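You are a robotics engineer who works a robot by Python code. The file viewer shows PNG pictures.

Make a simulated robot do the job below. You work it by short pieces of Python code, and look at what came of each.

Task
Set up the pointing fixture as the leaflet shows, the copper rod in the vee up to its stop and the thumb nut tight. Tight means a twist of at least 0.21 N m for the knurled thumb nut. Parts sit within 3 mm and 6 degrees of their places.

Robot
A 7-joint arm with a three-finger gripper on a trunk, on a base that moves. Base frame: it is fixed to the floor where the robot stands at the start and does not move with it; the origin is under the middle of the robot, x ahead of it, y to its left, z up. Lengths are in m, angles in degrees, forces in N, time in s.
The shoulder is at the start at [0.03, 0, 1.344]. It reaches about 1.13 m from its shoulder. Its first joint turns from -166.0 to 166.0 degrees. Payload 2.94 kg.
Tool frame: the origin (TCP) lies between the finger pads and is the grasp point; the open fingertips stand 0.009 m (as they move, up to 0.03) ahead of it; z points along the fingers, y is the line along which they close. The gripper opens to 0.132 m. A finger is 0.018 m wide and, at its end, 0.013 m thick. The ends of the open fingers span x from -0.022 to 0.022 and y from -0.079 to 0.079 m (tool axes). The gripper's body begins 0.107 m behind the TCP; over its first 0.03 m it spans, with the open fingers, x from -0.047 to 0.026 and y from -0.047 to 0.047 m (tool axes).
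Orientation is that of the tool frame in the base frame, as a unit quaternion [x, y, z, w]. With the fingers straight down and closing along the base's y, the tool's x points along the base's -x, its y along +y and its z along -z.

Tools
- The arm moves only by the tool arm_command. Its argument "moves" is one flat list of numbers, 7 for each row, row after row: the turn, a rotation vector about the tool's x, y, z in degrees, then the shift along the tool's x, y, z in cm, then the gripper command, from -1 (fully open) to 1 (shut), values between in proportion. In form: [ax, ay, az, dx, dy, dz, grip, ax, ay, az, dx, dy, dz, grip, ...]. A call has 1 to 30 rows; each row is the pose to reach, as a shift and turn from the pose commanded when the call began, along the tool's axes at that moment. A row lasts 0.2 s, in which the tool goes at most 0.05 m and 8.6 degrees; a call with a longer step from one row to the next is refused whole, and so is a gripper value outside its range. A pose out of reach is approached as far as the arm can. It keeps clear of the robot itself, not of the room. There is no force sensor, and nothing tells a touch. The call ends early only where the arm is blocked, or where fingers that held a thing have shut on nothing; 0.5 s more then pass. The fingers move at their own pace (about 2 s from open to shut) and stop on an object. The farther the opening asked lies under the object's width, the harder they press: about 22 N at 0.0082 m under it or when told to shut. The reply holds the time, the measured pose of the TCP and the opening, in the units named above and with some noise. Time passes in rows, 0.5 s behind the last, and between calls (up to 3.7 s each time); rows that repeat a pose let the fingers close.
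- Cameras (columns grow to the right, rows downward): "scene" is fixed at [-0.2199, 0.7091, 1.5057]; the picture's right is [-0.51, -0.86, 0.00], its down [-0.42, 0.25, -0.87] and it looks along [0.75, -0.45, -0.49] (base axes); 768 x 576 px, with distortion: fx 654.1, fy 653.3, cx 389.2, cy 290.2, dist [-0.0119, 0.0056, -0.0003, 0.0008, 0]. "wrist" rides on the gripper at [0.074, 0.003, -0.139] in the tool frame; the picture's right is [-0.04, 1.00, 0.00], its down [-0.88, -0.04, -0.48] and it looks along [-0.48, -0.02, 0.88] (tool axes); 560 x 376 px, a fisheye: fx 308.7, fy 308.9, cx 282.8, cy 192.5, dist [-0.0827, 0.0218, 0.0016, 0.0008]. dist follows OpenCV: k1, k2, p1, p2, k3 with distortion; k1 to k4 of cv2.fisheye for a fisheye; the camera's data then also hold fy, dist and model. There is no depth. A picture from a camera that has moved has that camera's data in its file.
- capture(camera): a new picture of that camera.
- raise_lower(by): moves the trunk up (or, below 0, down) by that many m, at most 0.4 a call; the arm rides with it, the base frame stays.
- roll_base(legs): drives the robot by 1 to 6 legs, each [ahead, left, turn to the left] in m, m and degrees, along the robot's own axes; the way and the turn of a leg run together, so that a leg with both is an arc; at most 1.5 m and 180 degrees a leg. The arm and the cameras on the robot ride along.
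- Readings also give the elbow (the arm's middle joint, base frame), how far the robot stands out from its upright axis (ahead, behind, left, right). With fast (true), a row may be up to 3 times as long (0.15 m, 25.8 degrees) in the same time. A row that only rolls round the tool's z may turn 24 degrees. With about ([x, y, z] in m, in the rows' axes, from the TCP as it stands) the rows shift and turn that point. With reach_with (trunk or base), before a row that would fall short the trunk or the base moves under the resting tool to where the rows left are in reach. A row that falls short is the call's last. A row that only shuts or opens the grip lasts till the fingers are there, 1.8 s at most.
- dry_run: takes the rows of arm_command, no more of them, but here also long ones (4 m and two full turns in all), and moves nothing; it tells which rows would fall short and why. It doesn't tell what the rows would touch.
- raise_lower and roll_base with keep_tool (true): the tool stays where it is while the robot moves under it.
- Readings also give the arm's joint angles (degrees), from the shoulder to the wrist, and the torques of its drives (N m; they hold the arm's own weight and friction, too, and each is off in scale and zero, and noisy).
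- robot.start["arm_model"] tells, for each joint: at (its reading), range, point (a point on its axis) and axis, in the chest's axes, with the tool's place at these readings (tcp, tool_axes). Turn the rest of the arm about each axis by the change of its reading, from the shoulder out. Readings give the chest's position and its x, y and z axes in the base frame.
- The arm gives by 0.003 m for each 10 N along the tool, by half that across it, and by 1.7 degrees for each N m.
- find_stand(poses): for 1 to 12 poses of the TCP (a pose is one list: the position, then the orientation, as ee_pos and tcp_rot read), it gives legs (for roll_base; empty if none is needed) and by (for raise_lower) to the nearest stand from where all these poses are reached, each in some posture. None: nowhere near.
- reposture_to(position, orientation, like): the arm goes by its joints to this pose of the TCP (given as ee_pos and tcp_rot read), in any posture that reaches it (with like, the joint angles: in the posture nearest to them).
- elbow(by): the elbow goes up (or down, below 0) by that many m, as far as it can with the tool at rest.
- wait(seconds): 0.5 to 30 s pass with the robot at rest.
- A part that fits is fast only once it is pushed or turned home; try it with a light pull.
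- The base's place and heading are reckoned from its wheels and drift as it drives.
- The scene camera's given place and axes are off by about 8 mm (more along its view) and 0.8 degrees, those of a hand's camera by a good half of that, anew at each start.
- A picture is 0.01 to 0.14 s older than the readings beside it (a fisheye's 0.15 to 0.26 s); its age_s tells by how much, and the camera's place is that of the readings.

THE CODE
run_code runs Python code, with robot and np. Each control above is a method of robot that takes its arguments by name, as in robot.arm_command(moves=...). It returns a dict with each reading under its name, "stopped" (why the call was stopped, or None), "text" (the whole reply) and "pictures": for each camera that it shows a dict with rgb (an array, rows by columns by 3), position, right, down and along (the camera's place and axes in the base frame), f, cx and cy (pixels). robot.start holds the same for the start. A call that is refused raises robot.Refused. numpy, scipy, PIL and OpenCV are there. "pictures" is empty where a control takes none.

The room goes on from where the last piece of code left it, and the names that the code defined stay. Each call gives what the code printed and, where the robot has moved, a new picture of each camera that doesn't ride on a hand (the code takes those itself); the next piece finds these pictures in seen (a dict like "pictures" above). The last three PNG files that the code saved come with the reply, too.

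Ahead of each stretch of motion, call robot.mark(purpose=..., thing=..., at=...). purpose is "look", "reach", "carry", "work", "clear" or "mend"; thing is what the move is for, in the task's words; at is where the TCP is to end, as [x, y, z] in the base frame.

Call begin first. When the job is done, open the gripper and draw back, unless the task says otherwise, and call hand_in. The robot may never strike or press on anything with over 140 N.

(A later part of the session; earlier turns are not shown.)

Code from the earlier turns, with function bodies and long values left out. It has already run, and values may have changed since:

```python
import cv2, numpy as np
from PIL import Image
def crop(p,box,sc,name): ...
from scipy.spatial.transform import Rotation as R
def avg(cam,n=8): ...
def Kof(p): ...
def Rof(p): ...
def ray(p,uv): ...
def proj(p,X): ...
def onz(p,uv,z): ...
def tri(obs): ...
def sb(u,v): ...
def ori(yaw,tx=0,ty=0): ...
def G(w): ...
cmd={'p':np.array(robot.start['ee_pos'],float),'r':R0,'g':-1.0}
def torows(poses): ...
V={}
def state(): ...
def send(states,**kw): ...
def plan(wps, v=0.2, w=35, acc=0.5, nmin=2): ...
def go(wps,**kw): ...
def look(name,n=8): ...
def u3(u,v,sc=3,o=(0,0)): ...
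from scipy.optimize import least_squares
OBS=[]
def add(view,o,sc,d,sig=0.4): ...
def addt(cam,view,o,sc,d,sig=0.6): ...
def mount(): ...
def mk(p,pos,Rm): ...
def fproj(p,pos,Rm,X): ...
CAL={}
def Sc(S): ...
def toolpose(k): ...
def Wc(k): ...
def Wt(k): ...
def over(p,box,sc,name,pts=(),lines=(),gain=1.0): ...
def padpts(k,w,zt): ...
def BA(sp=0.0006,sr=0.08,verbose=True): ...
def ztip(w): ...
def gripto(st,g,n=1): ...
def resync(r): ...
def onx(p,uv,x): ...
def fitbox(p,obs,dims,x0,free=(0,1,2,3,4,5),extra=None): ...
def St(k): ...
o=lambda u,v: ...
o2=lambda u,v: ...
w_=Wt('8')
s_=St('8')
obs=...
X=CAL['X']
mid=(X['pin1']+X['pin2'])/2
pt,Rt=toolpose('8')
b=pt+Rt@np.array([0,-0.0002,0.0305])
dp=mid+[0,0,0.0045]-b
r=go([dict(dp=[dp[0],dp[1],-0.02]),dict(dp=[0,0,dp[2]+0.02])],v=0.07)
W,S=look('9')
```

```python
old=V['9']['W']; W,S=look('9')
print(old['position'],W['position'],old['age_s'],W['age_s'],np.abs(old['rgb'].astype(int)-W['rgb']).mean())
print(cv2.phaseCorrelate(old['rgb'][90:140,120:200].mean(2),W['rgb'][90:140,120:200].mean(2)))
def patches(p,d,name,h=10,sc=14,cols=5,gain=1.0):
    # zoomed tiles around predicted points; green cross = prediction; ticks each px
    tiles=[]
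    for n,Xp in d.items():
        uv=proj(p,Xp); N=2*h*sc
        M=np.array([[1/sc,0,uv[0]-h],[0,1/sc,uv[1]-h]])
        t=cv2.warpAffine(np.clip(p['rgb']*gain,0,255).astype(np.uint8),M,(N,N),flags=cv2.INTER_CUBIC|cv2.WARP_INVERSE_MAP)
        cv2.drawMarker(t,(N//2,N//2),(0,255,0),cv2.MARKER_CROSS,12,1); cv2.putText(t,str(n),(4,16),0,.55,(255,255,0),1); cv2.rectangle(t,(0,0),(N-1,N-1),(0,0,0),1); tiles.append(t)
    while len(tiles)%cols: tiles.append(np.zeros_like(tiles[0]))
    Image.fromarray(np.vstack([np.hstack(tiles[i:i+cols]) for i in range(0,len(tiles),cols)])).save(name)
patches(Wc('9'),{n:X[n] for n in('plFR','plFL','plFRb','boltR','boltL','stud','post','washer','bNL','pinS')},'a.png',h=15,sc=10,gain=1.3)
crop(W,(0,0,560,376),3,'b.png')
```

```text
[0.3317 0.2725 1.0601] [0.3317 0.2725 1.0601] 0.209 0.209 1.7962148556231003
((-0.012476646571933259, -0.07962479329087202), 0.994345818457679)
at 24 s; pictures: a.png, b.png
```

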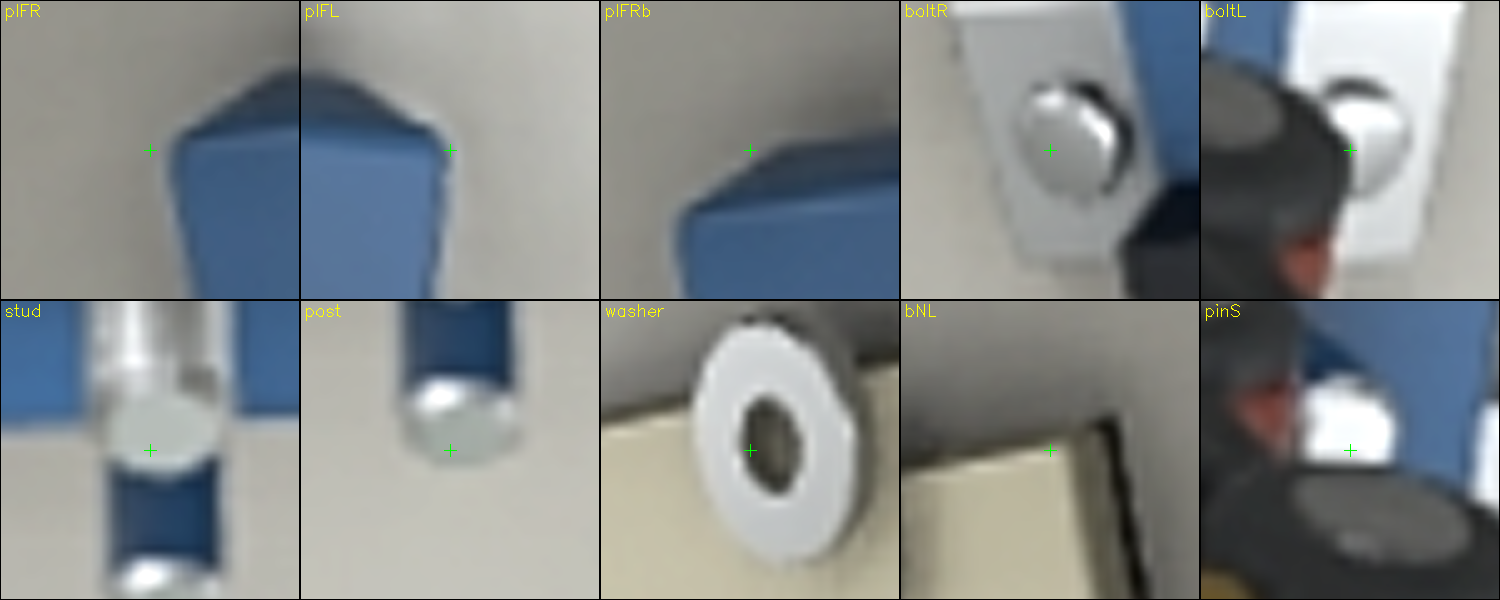

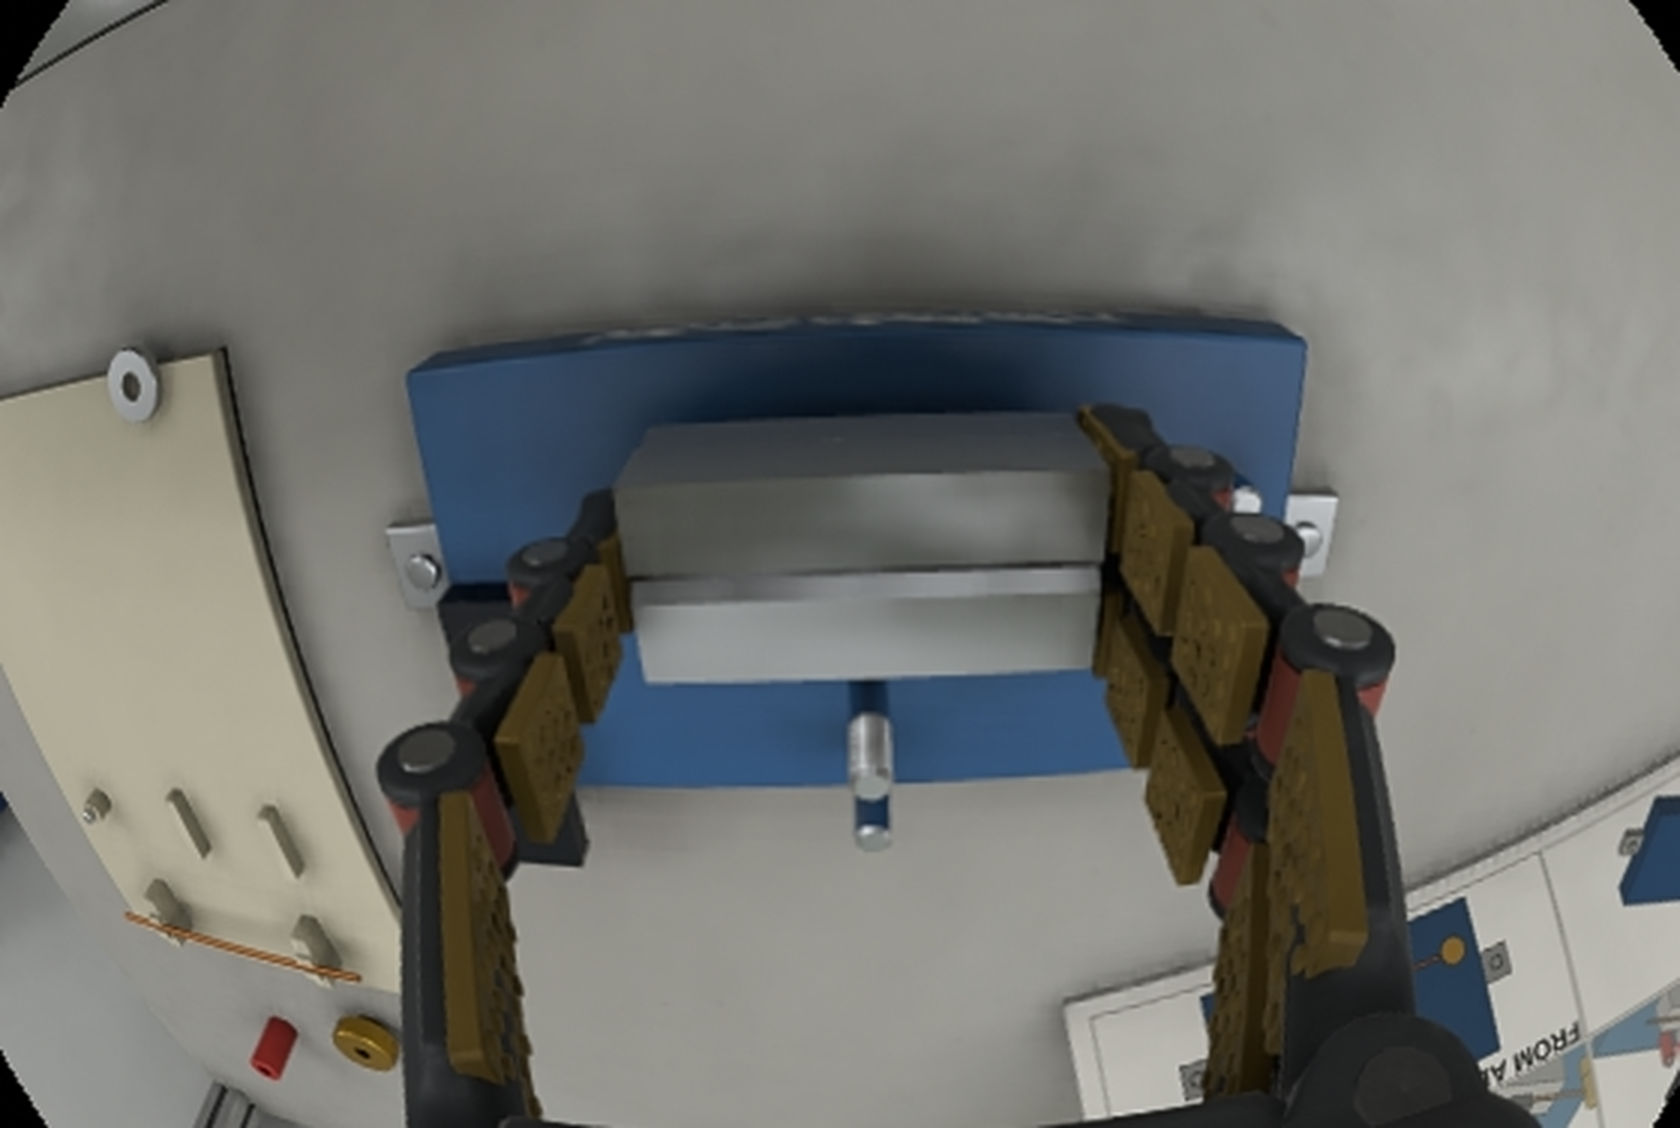

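```python
def addoff(k,d,sig=0.4):
    p=Wc(k)
    for n,e in d.items(): OBS.append((k,n,proj(p,CAL['X'][n])+e,sig))
addoff('9',dict(plFR=(2.0,-.8),plFL=(0,-.8),plFRb=(2,-.4),boltR=(1.2,-.3),boltL=(.6,-.6),stud=(1.2,-1.7),post=(1.3,-1.4),washer=(2.1,-.6),bNL=(1.5,-1.0)))
add('9',(0,0),3,dict(nut=(362,1052),red=(263,1072),rodL=(361,978),rodR=(126,915)),0.6)
BA(sp=0.0008,sr=0.1); X=CAL['X']
pt,Rt=toolpose('9')
for n in('pin1','pin2','pinS','stud','post'): print(n,Rt.T@(X[n]-pt)*1e3)
print((R.from_matrix(Rt)*cmd['r'].inv()).as_rotvec(degrees=True))
```

```text
cost 56.99808216399001 n 435 167
  res 1 vBNR [-1.19 -0.15]
  res 4 peg [-0.96 -0.34]
  tres S 2 t 1 0 [ 0.87 -0.44]
  tres W 1 f1 -1 1 [0.83 0.19]
scene [-0.0114  0.0035 -0.0033] [0.2378 0.2722 0.1573] wrist [ 0.0007 -0.0029  0.0072] [-0.1085 -0.3836 -0.2535] sd [0.0004 0.0003 0.0008] [0.0811 0.1054 0.0643]
geo [0.0089 0.013  0.0243 0.0015 0.0004] {'0': array([0.132 , 0.0089]), '1': array([0.1072, 0.0196]), '2': array([0.1072, 0.0197])}
0 [-0.5904 -0.4637 -0.6985] [ 0.0062 -0.0033 -0.1117] tcp-cmd [-0.2926 -0.3773 -2.5135]
1 [ 0.2095  1.2656 -0.3532] [ 0.0536 -0.0364  0.004 ] tcp-cmd [-0.8652  0.4955 -0.7051]
2 [-0.5196  0.058  -0.2138] [-0.1992  0.0398  0.293 ] tcp-cmd [ 0.0325  0.5102 -0.3827]
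3 [ 0.3995 -0.4176  0.3863] [-0.031  -0.003   0.0175] tcp-cmd [-0.4349  0.7245  0.1885]
4 [ 0.8072 -0.2984  0.1501] [ 0.0433 -0.0074  0.0623] tcp-cmd [ 1.1661 -0.8269 -1.2143]
5 [-0.1502  0.1419 -0.5842] [ 0.049   0.0109 -0.027 ] tcp-cmd [-0.1222 -0.4035  0.0685]
8 [-0.0474  0.534   0.4339] [ 0.0165 -0.0219 -0.0009] tcp-cmd [ 1.3415 -0.8064 -0.1999]
9 [ 0.0222 -0.6342  0.9772] [-0.0293  0.0467 -0.0452] tcp-cmd [ 1.4066 -0.4741 -0.5715]
bFL [0.6128 0.0806 0.8642] [0.0006 0.0005 0.0009]
bFR [ 0.5988 -0.0979  0.8643] [0.0007 0.0008 0.0009]
bNL [0.3551 0.1011 0.8642] [0.0006 0.0006 0.0009]
bNR [ 0.3409 -0.0774  0.8643] [0.0007 0.0007 0.0009]
boltL [0.432  0.3767 0.8654] [0.0007 0.0007 0.0012]
boltR [0.4231 0.1527 0.8661] [0.0006 0.0005 0.001 ]
h1 [0.4326 0.1754 0.8854] [0.0006 0.0005 0.0009]
h2 [0.4648 0.1735 0.8854] [0.0006 0.0006 0.0009]
leaf [0.6222 0.3256 0.8654] [0.001  0.0015 0.0022]
nut [0.6556 0.0211 0.8745] [0.0006 0.0007 0.001 ]
peg [ 0.5124 -0.0567  0.8785] [0.0006 0.0006 0.001 ]
pin1 [0.4062 0.2914 0.8869] [0.0006 0.0005 0.001 ]
pin2 [0.4041 0.2397 0.8869] [0.0006 0.0005 0.001 ]
pinS [0.4086 0.346  0.8921] [0.0007 0.0006 0.0011]
plBL [0.4926 0.3616 0.8745] [0.0008 0.0008 0.001 ]
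plFL [0.3777 0.3663 0.8745] [0.0006 0.0006 0.001 ]
plFR [0.3696 0.168  0.8745] [0.0006 0.0005 0.001 ]
plFRb [0.3691 0.1682 0.8588] [0.0006 0.0005 0.001 ]
post [0.4714 0.2631 0.9139] [0.0007 0.0005 0.001 ]
red [ 0.6746 -0.0494  0.8889] [0.0007 0.0009 0.001 ]
rodL [0.5822 0.0633 0.8809] [0.0005 0.0005 0.0009]
rodR [ 0.5712 -0.0768  0.881 ] [0.0007 0.0009 0.0009]
sN1 [0.5071 0.1813 0.8854] [0.0006 0.0005 0.0009]
sN2 [0.5056 0.1618 0.8854] [0.0006 0.0005 0.0009]
stud [0.4394 0.2644 0.932 ] [0.0007 0.0005 0.001 ]
vBNL [0.6711 0.2374 0.8588] [0.0008 0.0006 0.001 ]
vBNR [0.6404 0.1635 0.8589] [0.0007 0.0005 0.001 ]
vTFL [0.7064 0.2223 0.8878] [0.0008 0.0006 0.001 ]
vTFR [0.6748 0.1487 0.8878] [0.0007 0.0006 0.001 ]
vTNL [0.6708 0.2371 0.8877] [0.0007 0.0006 0.001 ]
vTNR [0.6402 0.1634 0.8878] [0.0006 0.0005 0.001 ]
washer [0.3561 0.0694 0.8692] [0.0006 0.0006 0.001 ]
pin1 [ 0.0391 25.3872 34.7188]
pin2 [ -0.0018 -26.377   34.8391]
pinS [-0.0576 80.0136 29.4116]
stud [-34.0873  -0.3628 -10.4021]
post [-66.2426  -0.2568   7.6599]
[-0.1151  0.141   0.0194]
at 24 s; pictures: none, as the robot has not moved
```

```python
def go(wps,settle=True,**kw):
    st=plan(wps,**kw)
    if settle and len(st)>1: st=st[:-1]+[st[-1]+0.12*(st[-2]-st[-1]),st[-1]]
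    assert len(st)<=30,len(st)
    r=send(st)
    if r['stopped']: print(r['text']); resync(r)
    return r
r=go([dict(dp=[0,-0.0003,-0.003]),dict(dp=[0,0,-0.0142])],v=0.02)
W,S=look('10'); print(toolpose('10')[0]-cmd['p'])
over(Wc('10'),(110,70,470,320),4,'a.png',[X[n] for n in('plFR','plFL','pinS','boltR','boltL','stud','post')]); crop(S,(340,320,510,445),8,'c.png')
```

```text
rows 8 t 25.3 stopped None pos [0.4068, 0.2655, 0.9068] err mm [ 2.9 -0.8  1.7] rot err [-0.11  0.    0.22] w 0.08
  q [-35.3, 28.7, 41.7, 98.2, -0.5, 11.2, 38.1] tau [0.32, -22.28, -14.97, -1.52, 0.31, 0.23, -0.38] chest [0.0056, 0.0037, 1.3416]
[0.0029 0.0001 0.0023]
at 25 s; pictures: scene, a.png, c.png
```

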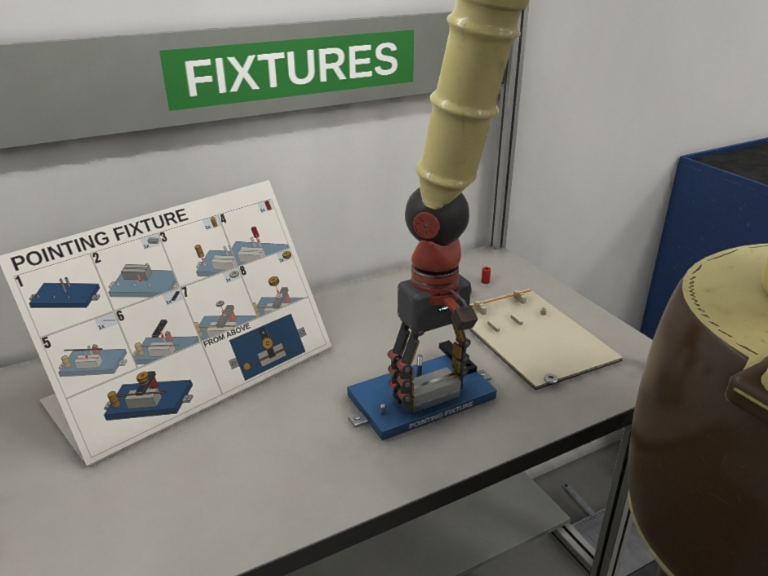

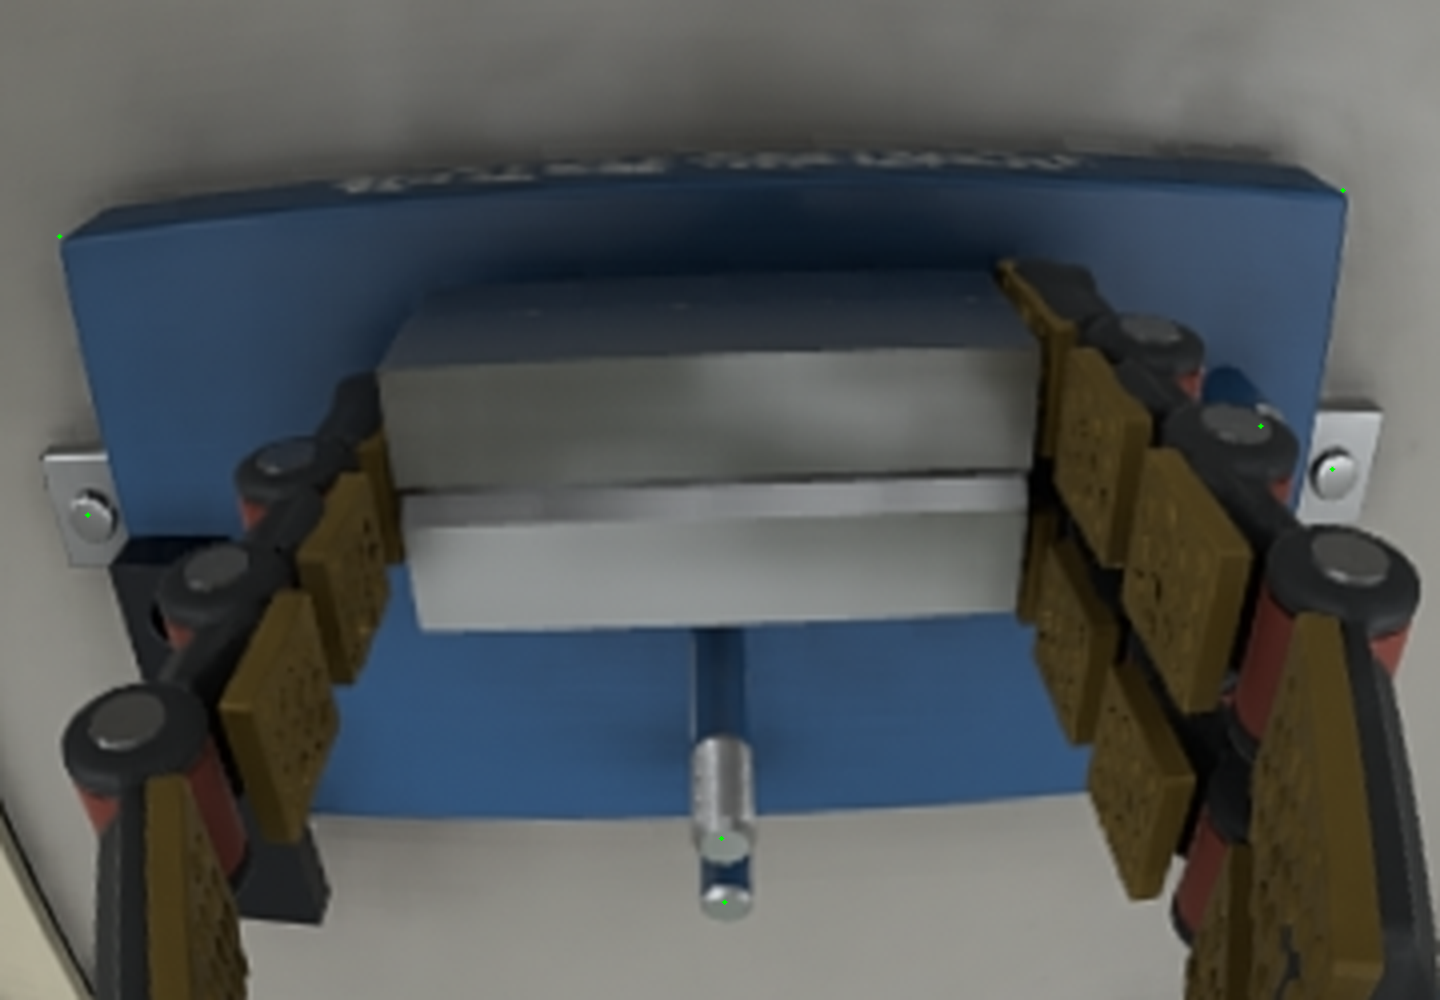

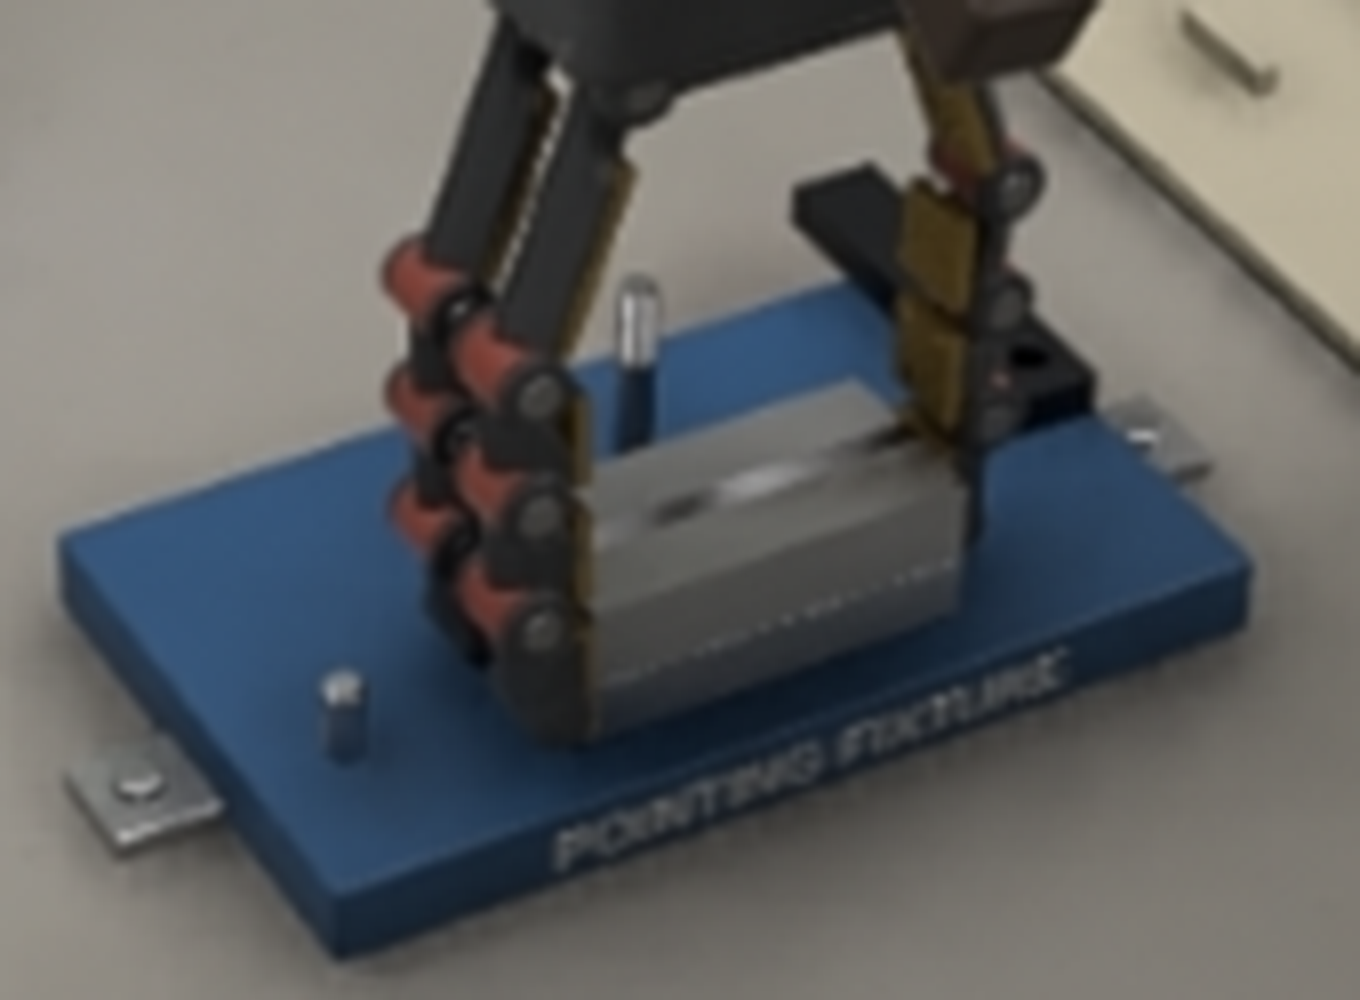

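```python
AM=robot.start['arm_model']
def FK(q):
    pts=np.array(AM['point'],float); ax=np.array(AM['axis'],float); tcp=np.array(AM['tcp'],float); T=np.array(AM['tool_axes'],float); Rs=[]; Rc=R.identity()
    for i in range(7):
        rr=R.from_rotvec(ax[i]/np.linalg.norm(ax[i])*np.radians(q[i]-AM['at'][i])); c=pts[i].copy()
        pts[i+1:]=rr.apply(pts[i+1:]-c)+c if i<6 else pts[i+1:]
        if i<6: ax[i+1:]=rr.apply(ax[i+1:])
        tcp=rr.apply(tcp-c)+c; T=rr.apply(T); Rc=rr*Rc; Rs.append(Rc)
    return pts,ax,tcp,T,Rs
def Jac(q,zoff=0.03):
    pts,ax,tcp,T,_=FK(q); p=tcp+T[2]*zoff
    return np.vstack([np.cross(ax,p-pts).T,ax.T])
def wrench(a,b):
    J=Jac(b['joint angles']); dt=np.array(b['joint torques'])-a['joint torques']; sg=np.array([.6,.8,.6,.5,.12,.12,.08])
    A=np.vstack([-J.T/sg[:,None],np.c_[np.zeros((2,3)),np.eye(3)[:2]/0.15]]); 
    w=np.linalg.lstsq(A,np.r_[dt/sg,0,0],rcond=None)[0]; return w.round(2),(dt+J.T@w).round(2)
print(wrench(V['9']['r'],V['10']['r']))
patches(Wc('10'),{n:X[n] for n in('plFR','plFL','plFRb','boltR','boltL','stud','post','washer','bNL','peg')},'a.png',h=15,sc=10,gain=1.3)
def boxlines(c,Rm,d):
    d=np.array(d)/2; L=[]
    for a in range(3):
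        for s1 in(-1,1):
            for s2 in(-1,1):
                q=np.zeros((12,3)); q[:,a]=np.linspace(-1,1,12); q[:,(a+1)%3]=s1; q[:,(a+2)%3]=s2; L.append(c+(q*d)@Rm.T)
    return L
PY=-2.4; RP=R.from_euler('z',PY,degrees=True).as_matrix(); mid=(X['pin1']+X['pin2'])/2; ZP=0.8745
over(Sc(S),(400,355,475,425),16,'b.png',lines=boxlines(np.r_[mid[:2],ZP+0.0145],RP,[.038,.08,.029]),gain=1.5)
```

```text
(array([ 6.6 , -4.48,  5.56,  0.01, -0.11, -0.05]), array([ 0.61,  1.13, -0.48, -0.7 ,  0.2 ,  0.1 , -0.1 ]))
at 25 s; pictures: a.png, b.png
```

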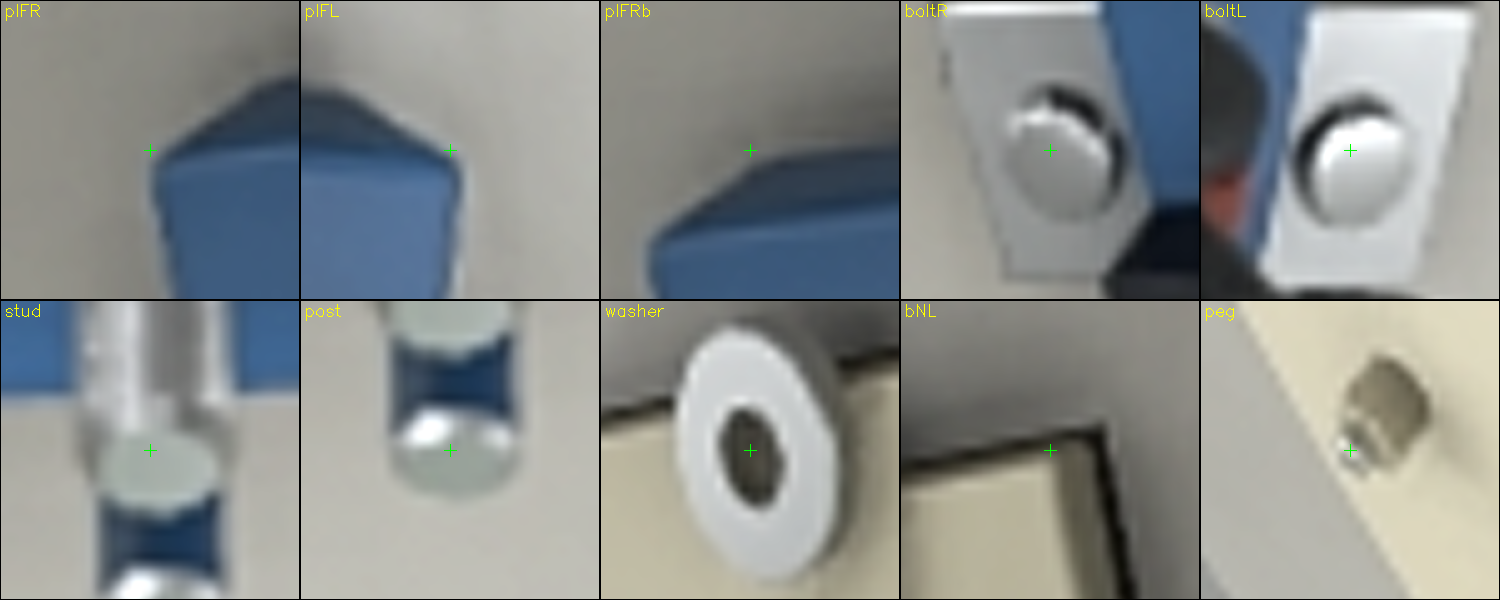

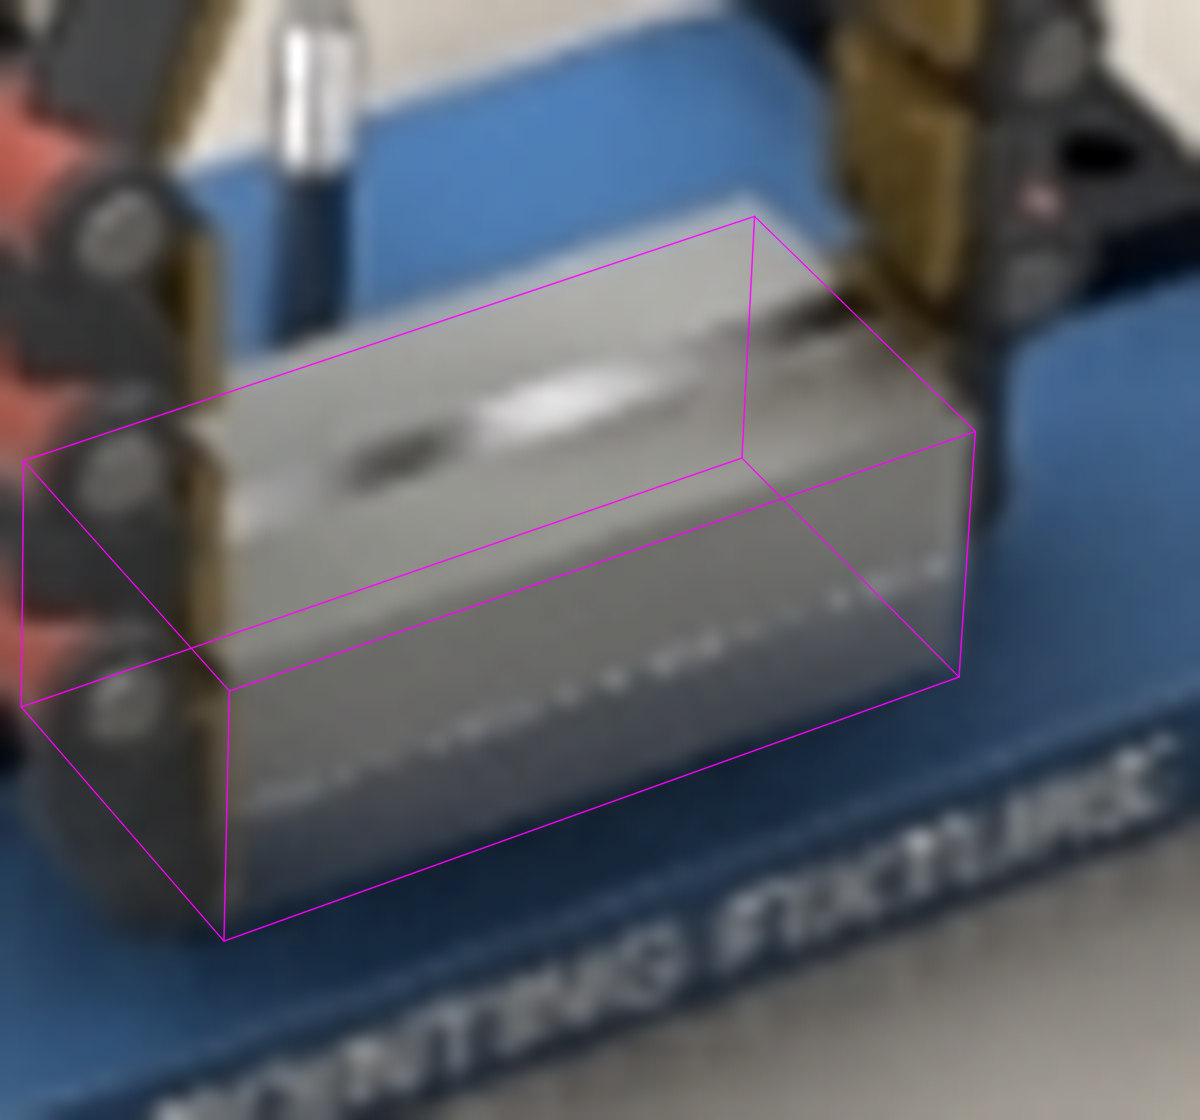

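```python
def loc(k,obs,sp=0.001,sr=0.15):
    CAL['T'].pop(k,None); pt,Rt=toolpose(k); Wk=V[k]['W']
    Xs=np.array([o[0] for o in obs]); U=np.array([o[1] for o in obs]); sg=np.array([[o[2]] for o in obs])
    def un(e): return pt+e[:3],R.from_rotvec(e[3:]).as_matrix()@Rt
    def f(e):
        p,Rm=un(e); return np.r_[((fproj(Wk,p+Rm@CAL['cp'],Rm@CAL['cR'],Xs)-U)/sg).ravel(),e[:3]/sp,e[3:]/np.radians(sr)]
    s=least_squares(f,np.zeros(6),x_scale=.001,loss='soft_l1',f_scale=2); CAL['T'][k]=un(s.x); st=V[k]['state']
    print(k,'tcp',CAL['T'][k][0],'tcp-cmd',(CAL['T'][k][0]-st[:3])*1e3,'rot',(R.from_matrix(CAL['T'][k][1])*ori(*st[3:6]).inv()).as_rotvec(degrees=True).round(2),'rms',np.sqrt(np.mean(s.fun**2)).round(2))
def locO(k,**kw): loc(k,[(CAL['X'][o[1]],o[2],o[3]) for o in OBS if o[0]==k and o[1] in CAL['X']],**kw)
addoff('10',dict(plFR=(0,2.0),plFL=(1.2,2.2),plFRb=(1,.9),boltR=(.6,1.6),boltL=(1.2,1.9),stud=(.8,2.0),post=(.8,1.7),washer=(.1,.7),bNL=(0,0)))
locO('10')
```

```text
10 tcp [0.4059 0.2659 0.9065] tcp-cmd [ 2.0462 -0.3801  1.4618] rot [-0.17  0.02  0.08] rms 0.83
at 25 s; pictures: none, as the robot has not moved
```

```python
robot.mark(purpose='work',thing='vee block',at=[0.405,0.2655,0.905])
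r=go([dict(dp=[0.0008,-0.0005,-0.006])],v=0.012)
W,S=look('11'); print(toolpose('11')[0],wrench(V['9']['r'],r))
LM=('plFR','plFL','plFRb','boltR','boltL','stud','post','washer','bNL','peg')
patches(Wc('11'),{n:X[n] for n in LM},'a.png',h=15,sc=10,gain=1.3)
over(Sc(S),(400,355,475,425),16,'b.png',lines=boxlines(np.r_[mid[:2],ZP+0.0145],RP,[.038,.08,.029]),gain=1.5)
crop(np.vstack([V['10']['W']['rgb'][110:260],V['11']['W']['rgb'][110:260]]),(160,0,440,300),4,'c.png')
```

```text
rows 7 t 26.8 stopped None pos [0.4068, 0.2657, 0.9066] err mm [ 2.1 -0.1  7.5] rot err [0.   0.   0.22] w 0.08
  q [-35.3, 29.0, 41.6, 97.8, -0.1, 11.5, 37.6] tau [2.66, -17.64, -12.32, -2.43, -0.11, -1.26, -0.21] chest [0.0042, 0.0036, 1.3434]
[0.4067 0.2666 0.9072] (array([-0.78, -2.29, 21.68,  0.02, -0.04,  0.04]), array([ 0.13,  0.62, -0.31, -0.29,  0.04,  0.04, -0.02]))
at 27 s; pictures: scene, a.png, b.png, c.png
```

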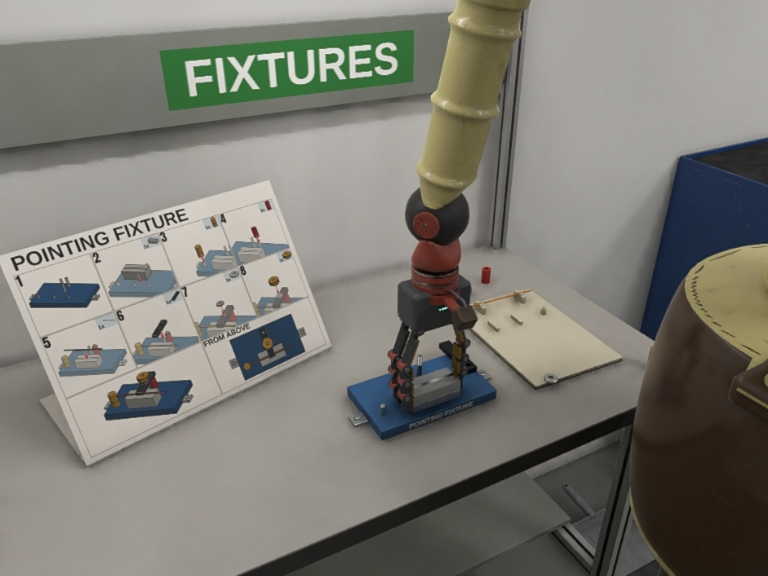

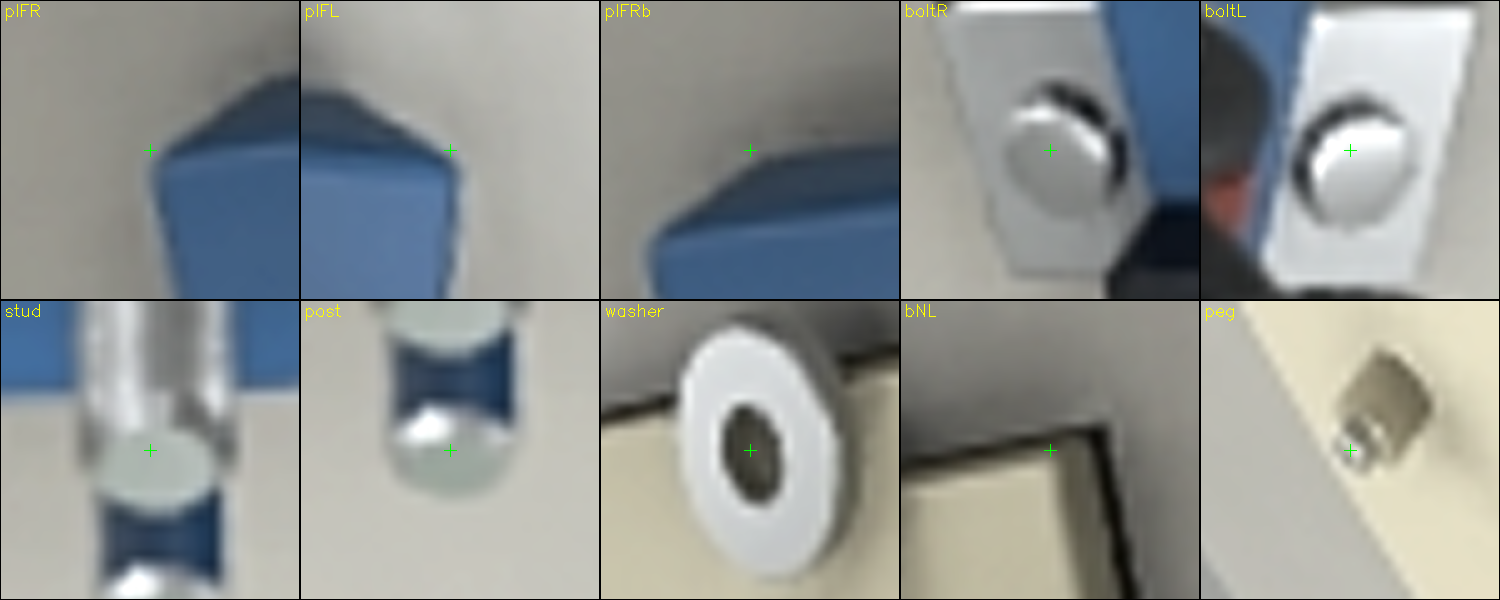

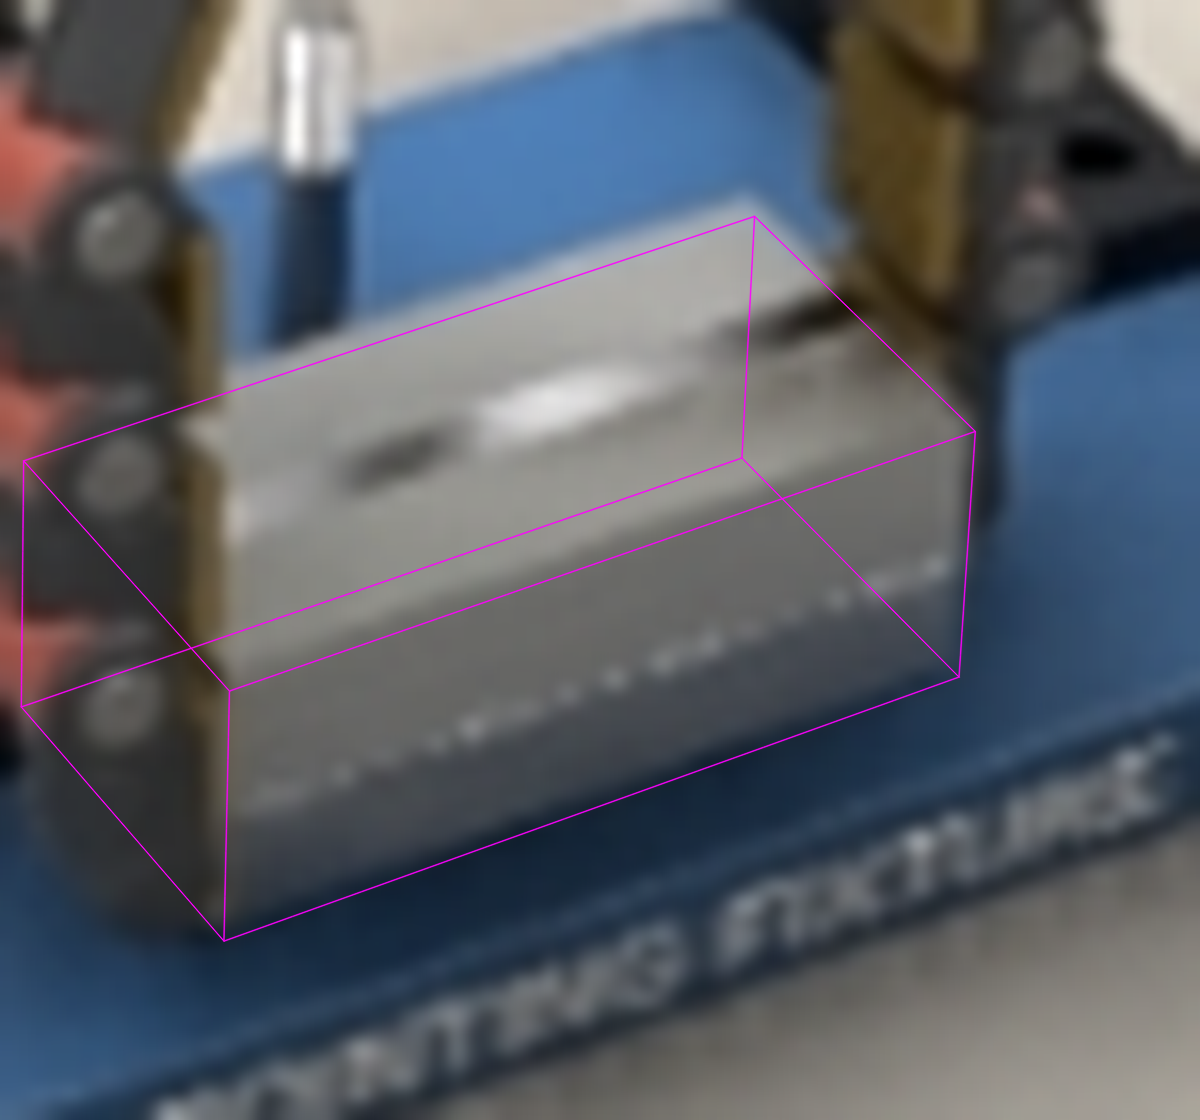

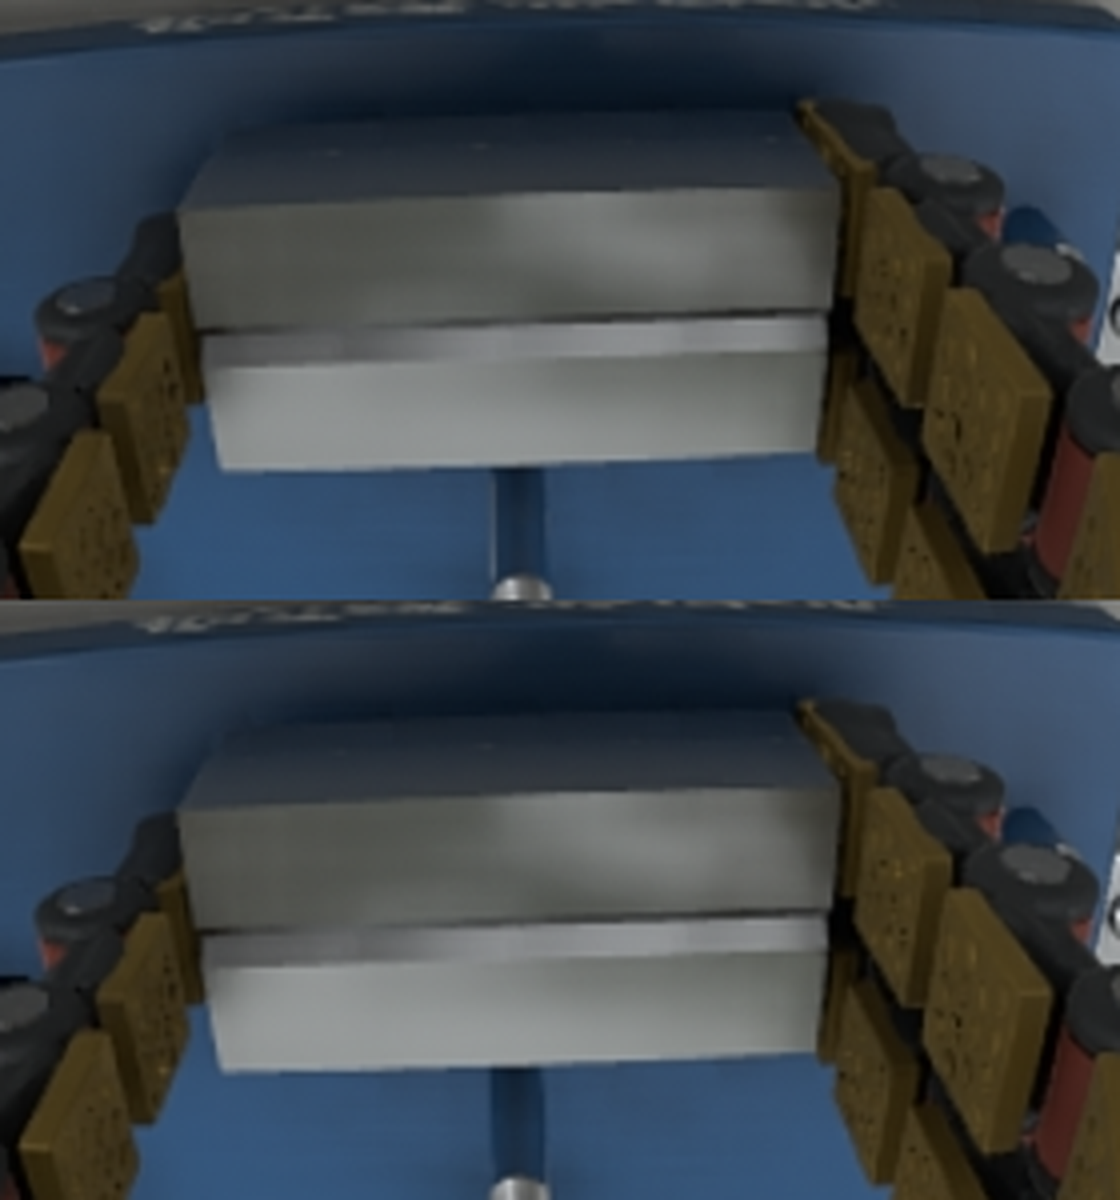

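```python
robot.mark(purpose='work',thing='vee block',at=[0.406,0.266,0.907])
r=go([dict(p=[cmd['p'][0],cmd['p'][1],0.9095])],v=0.025)
W,S=look('12'); print(toolpose('12')[0],wrench(V['9']['r'],r))
over(Sc(S),(400,355,475,425),16,'b.png',lines=boxlines(np.r_[mid[:2],ZP+0.0145],RP,[.038,.08,.029]),gain=1.5)
crop(np.vstack([V['11']['W']['rgb'][100:310],V['12']['W']['rgb'][100:310]]),(110,0,470,420),3,'c.png')
```

```text
rows 6 t 28.3 stopped None pos [0.406, 0.2645, 0.9088] err mm [ 1.3 -1.3 -0.7] rot err [0.   0.11 0.22] w 0.08
  q [-35.1, 28.3, 41.7, 98.5, 0.5, 11.3, 37.0] tau [2.09, -25.76, -17.65, -3.44, -0.34, -0.24, -0.21] chest [0.0066, 0.0053, 1.3419]
[0.4056 0.2665 0.9099] (array([ 1.85, -0.6 ,  0.18,  0.08, -0.06, -0.03]), array([-0.34,  0.86, -0.22, -0.82, -0.11,  0.1 ,  0.05]))
at 28 s; pictures: scene, b.png, c.png
```

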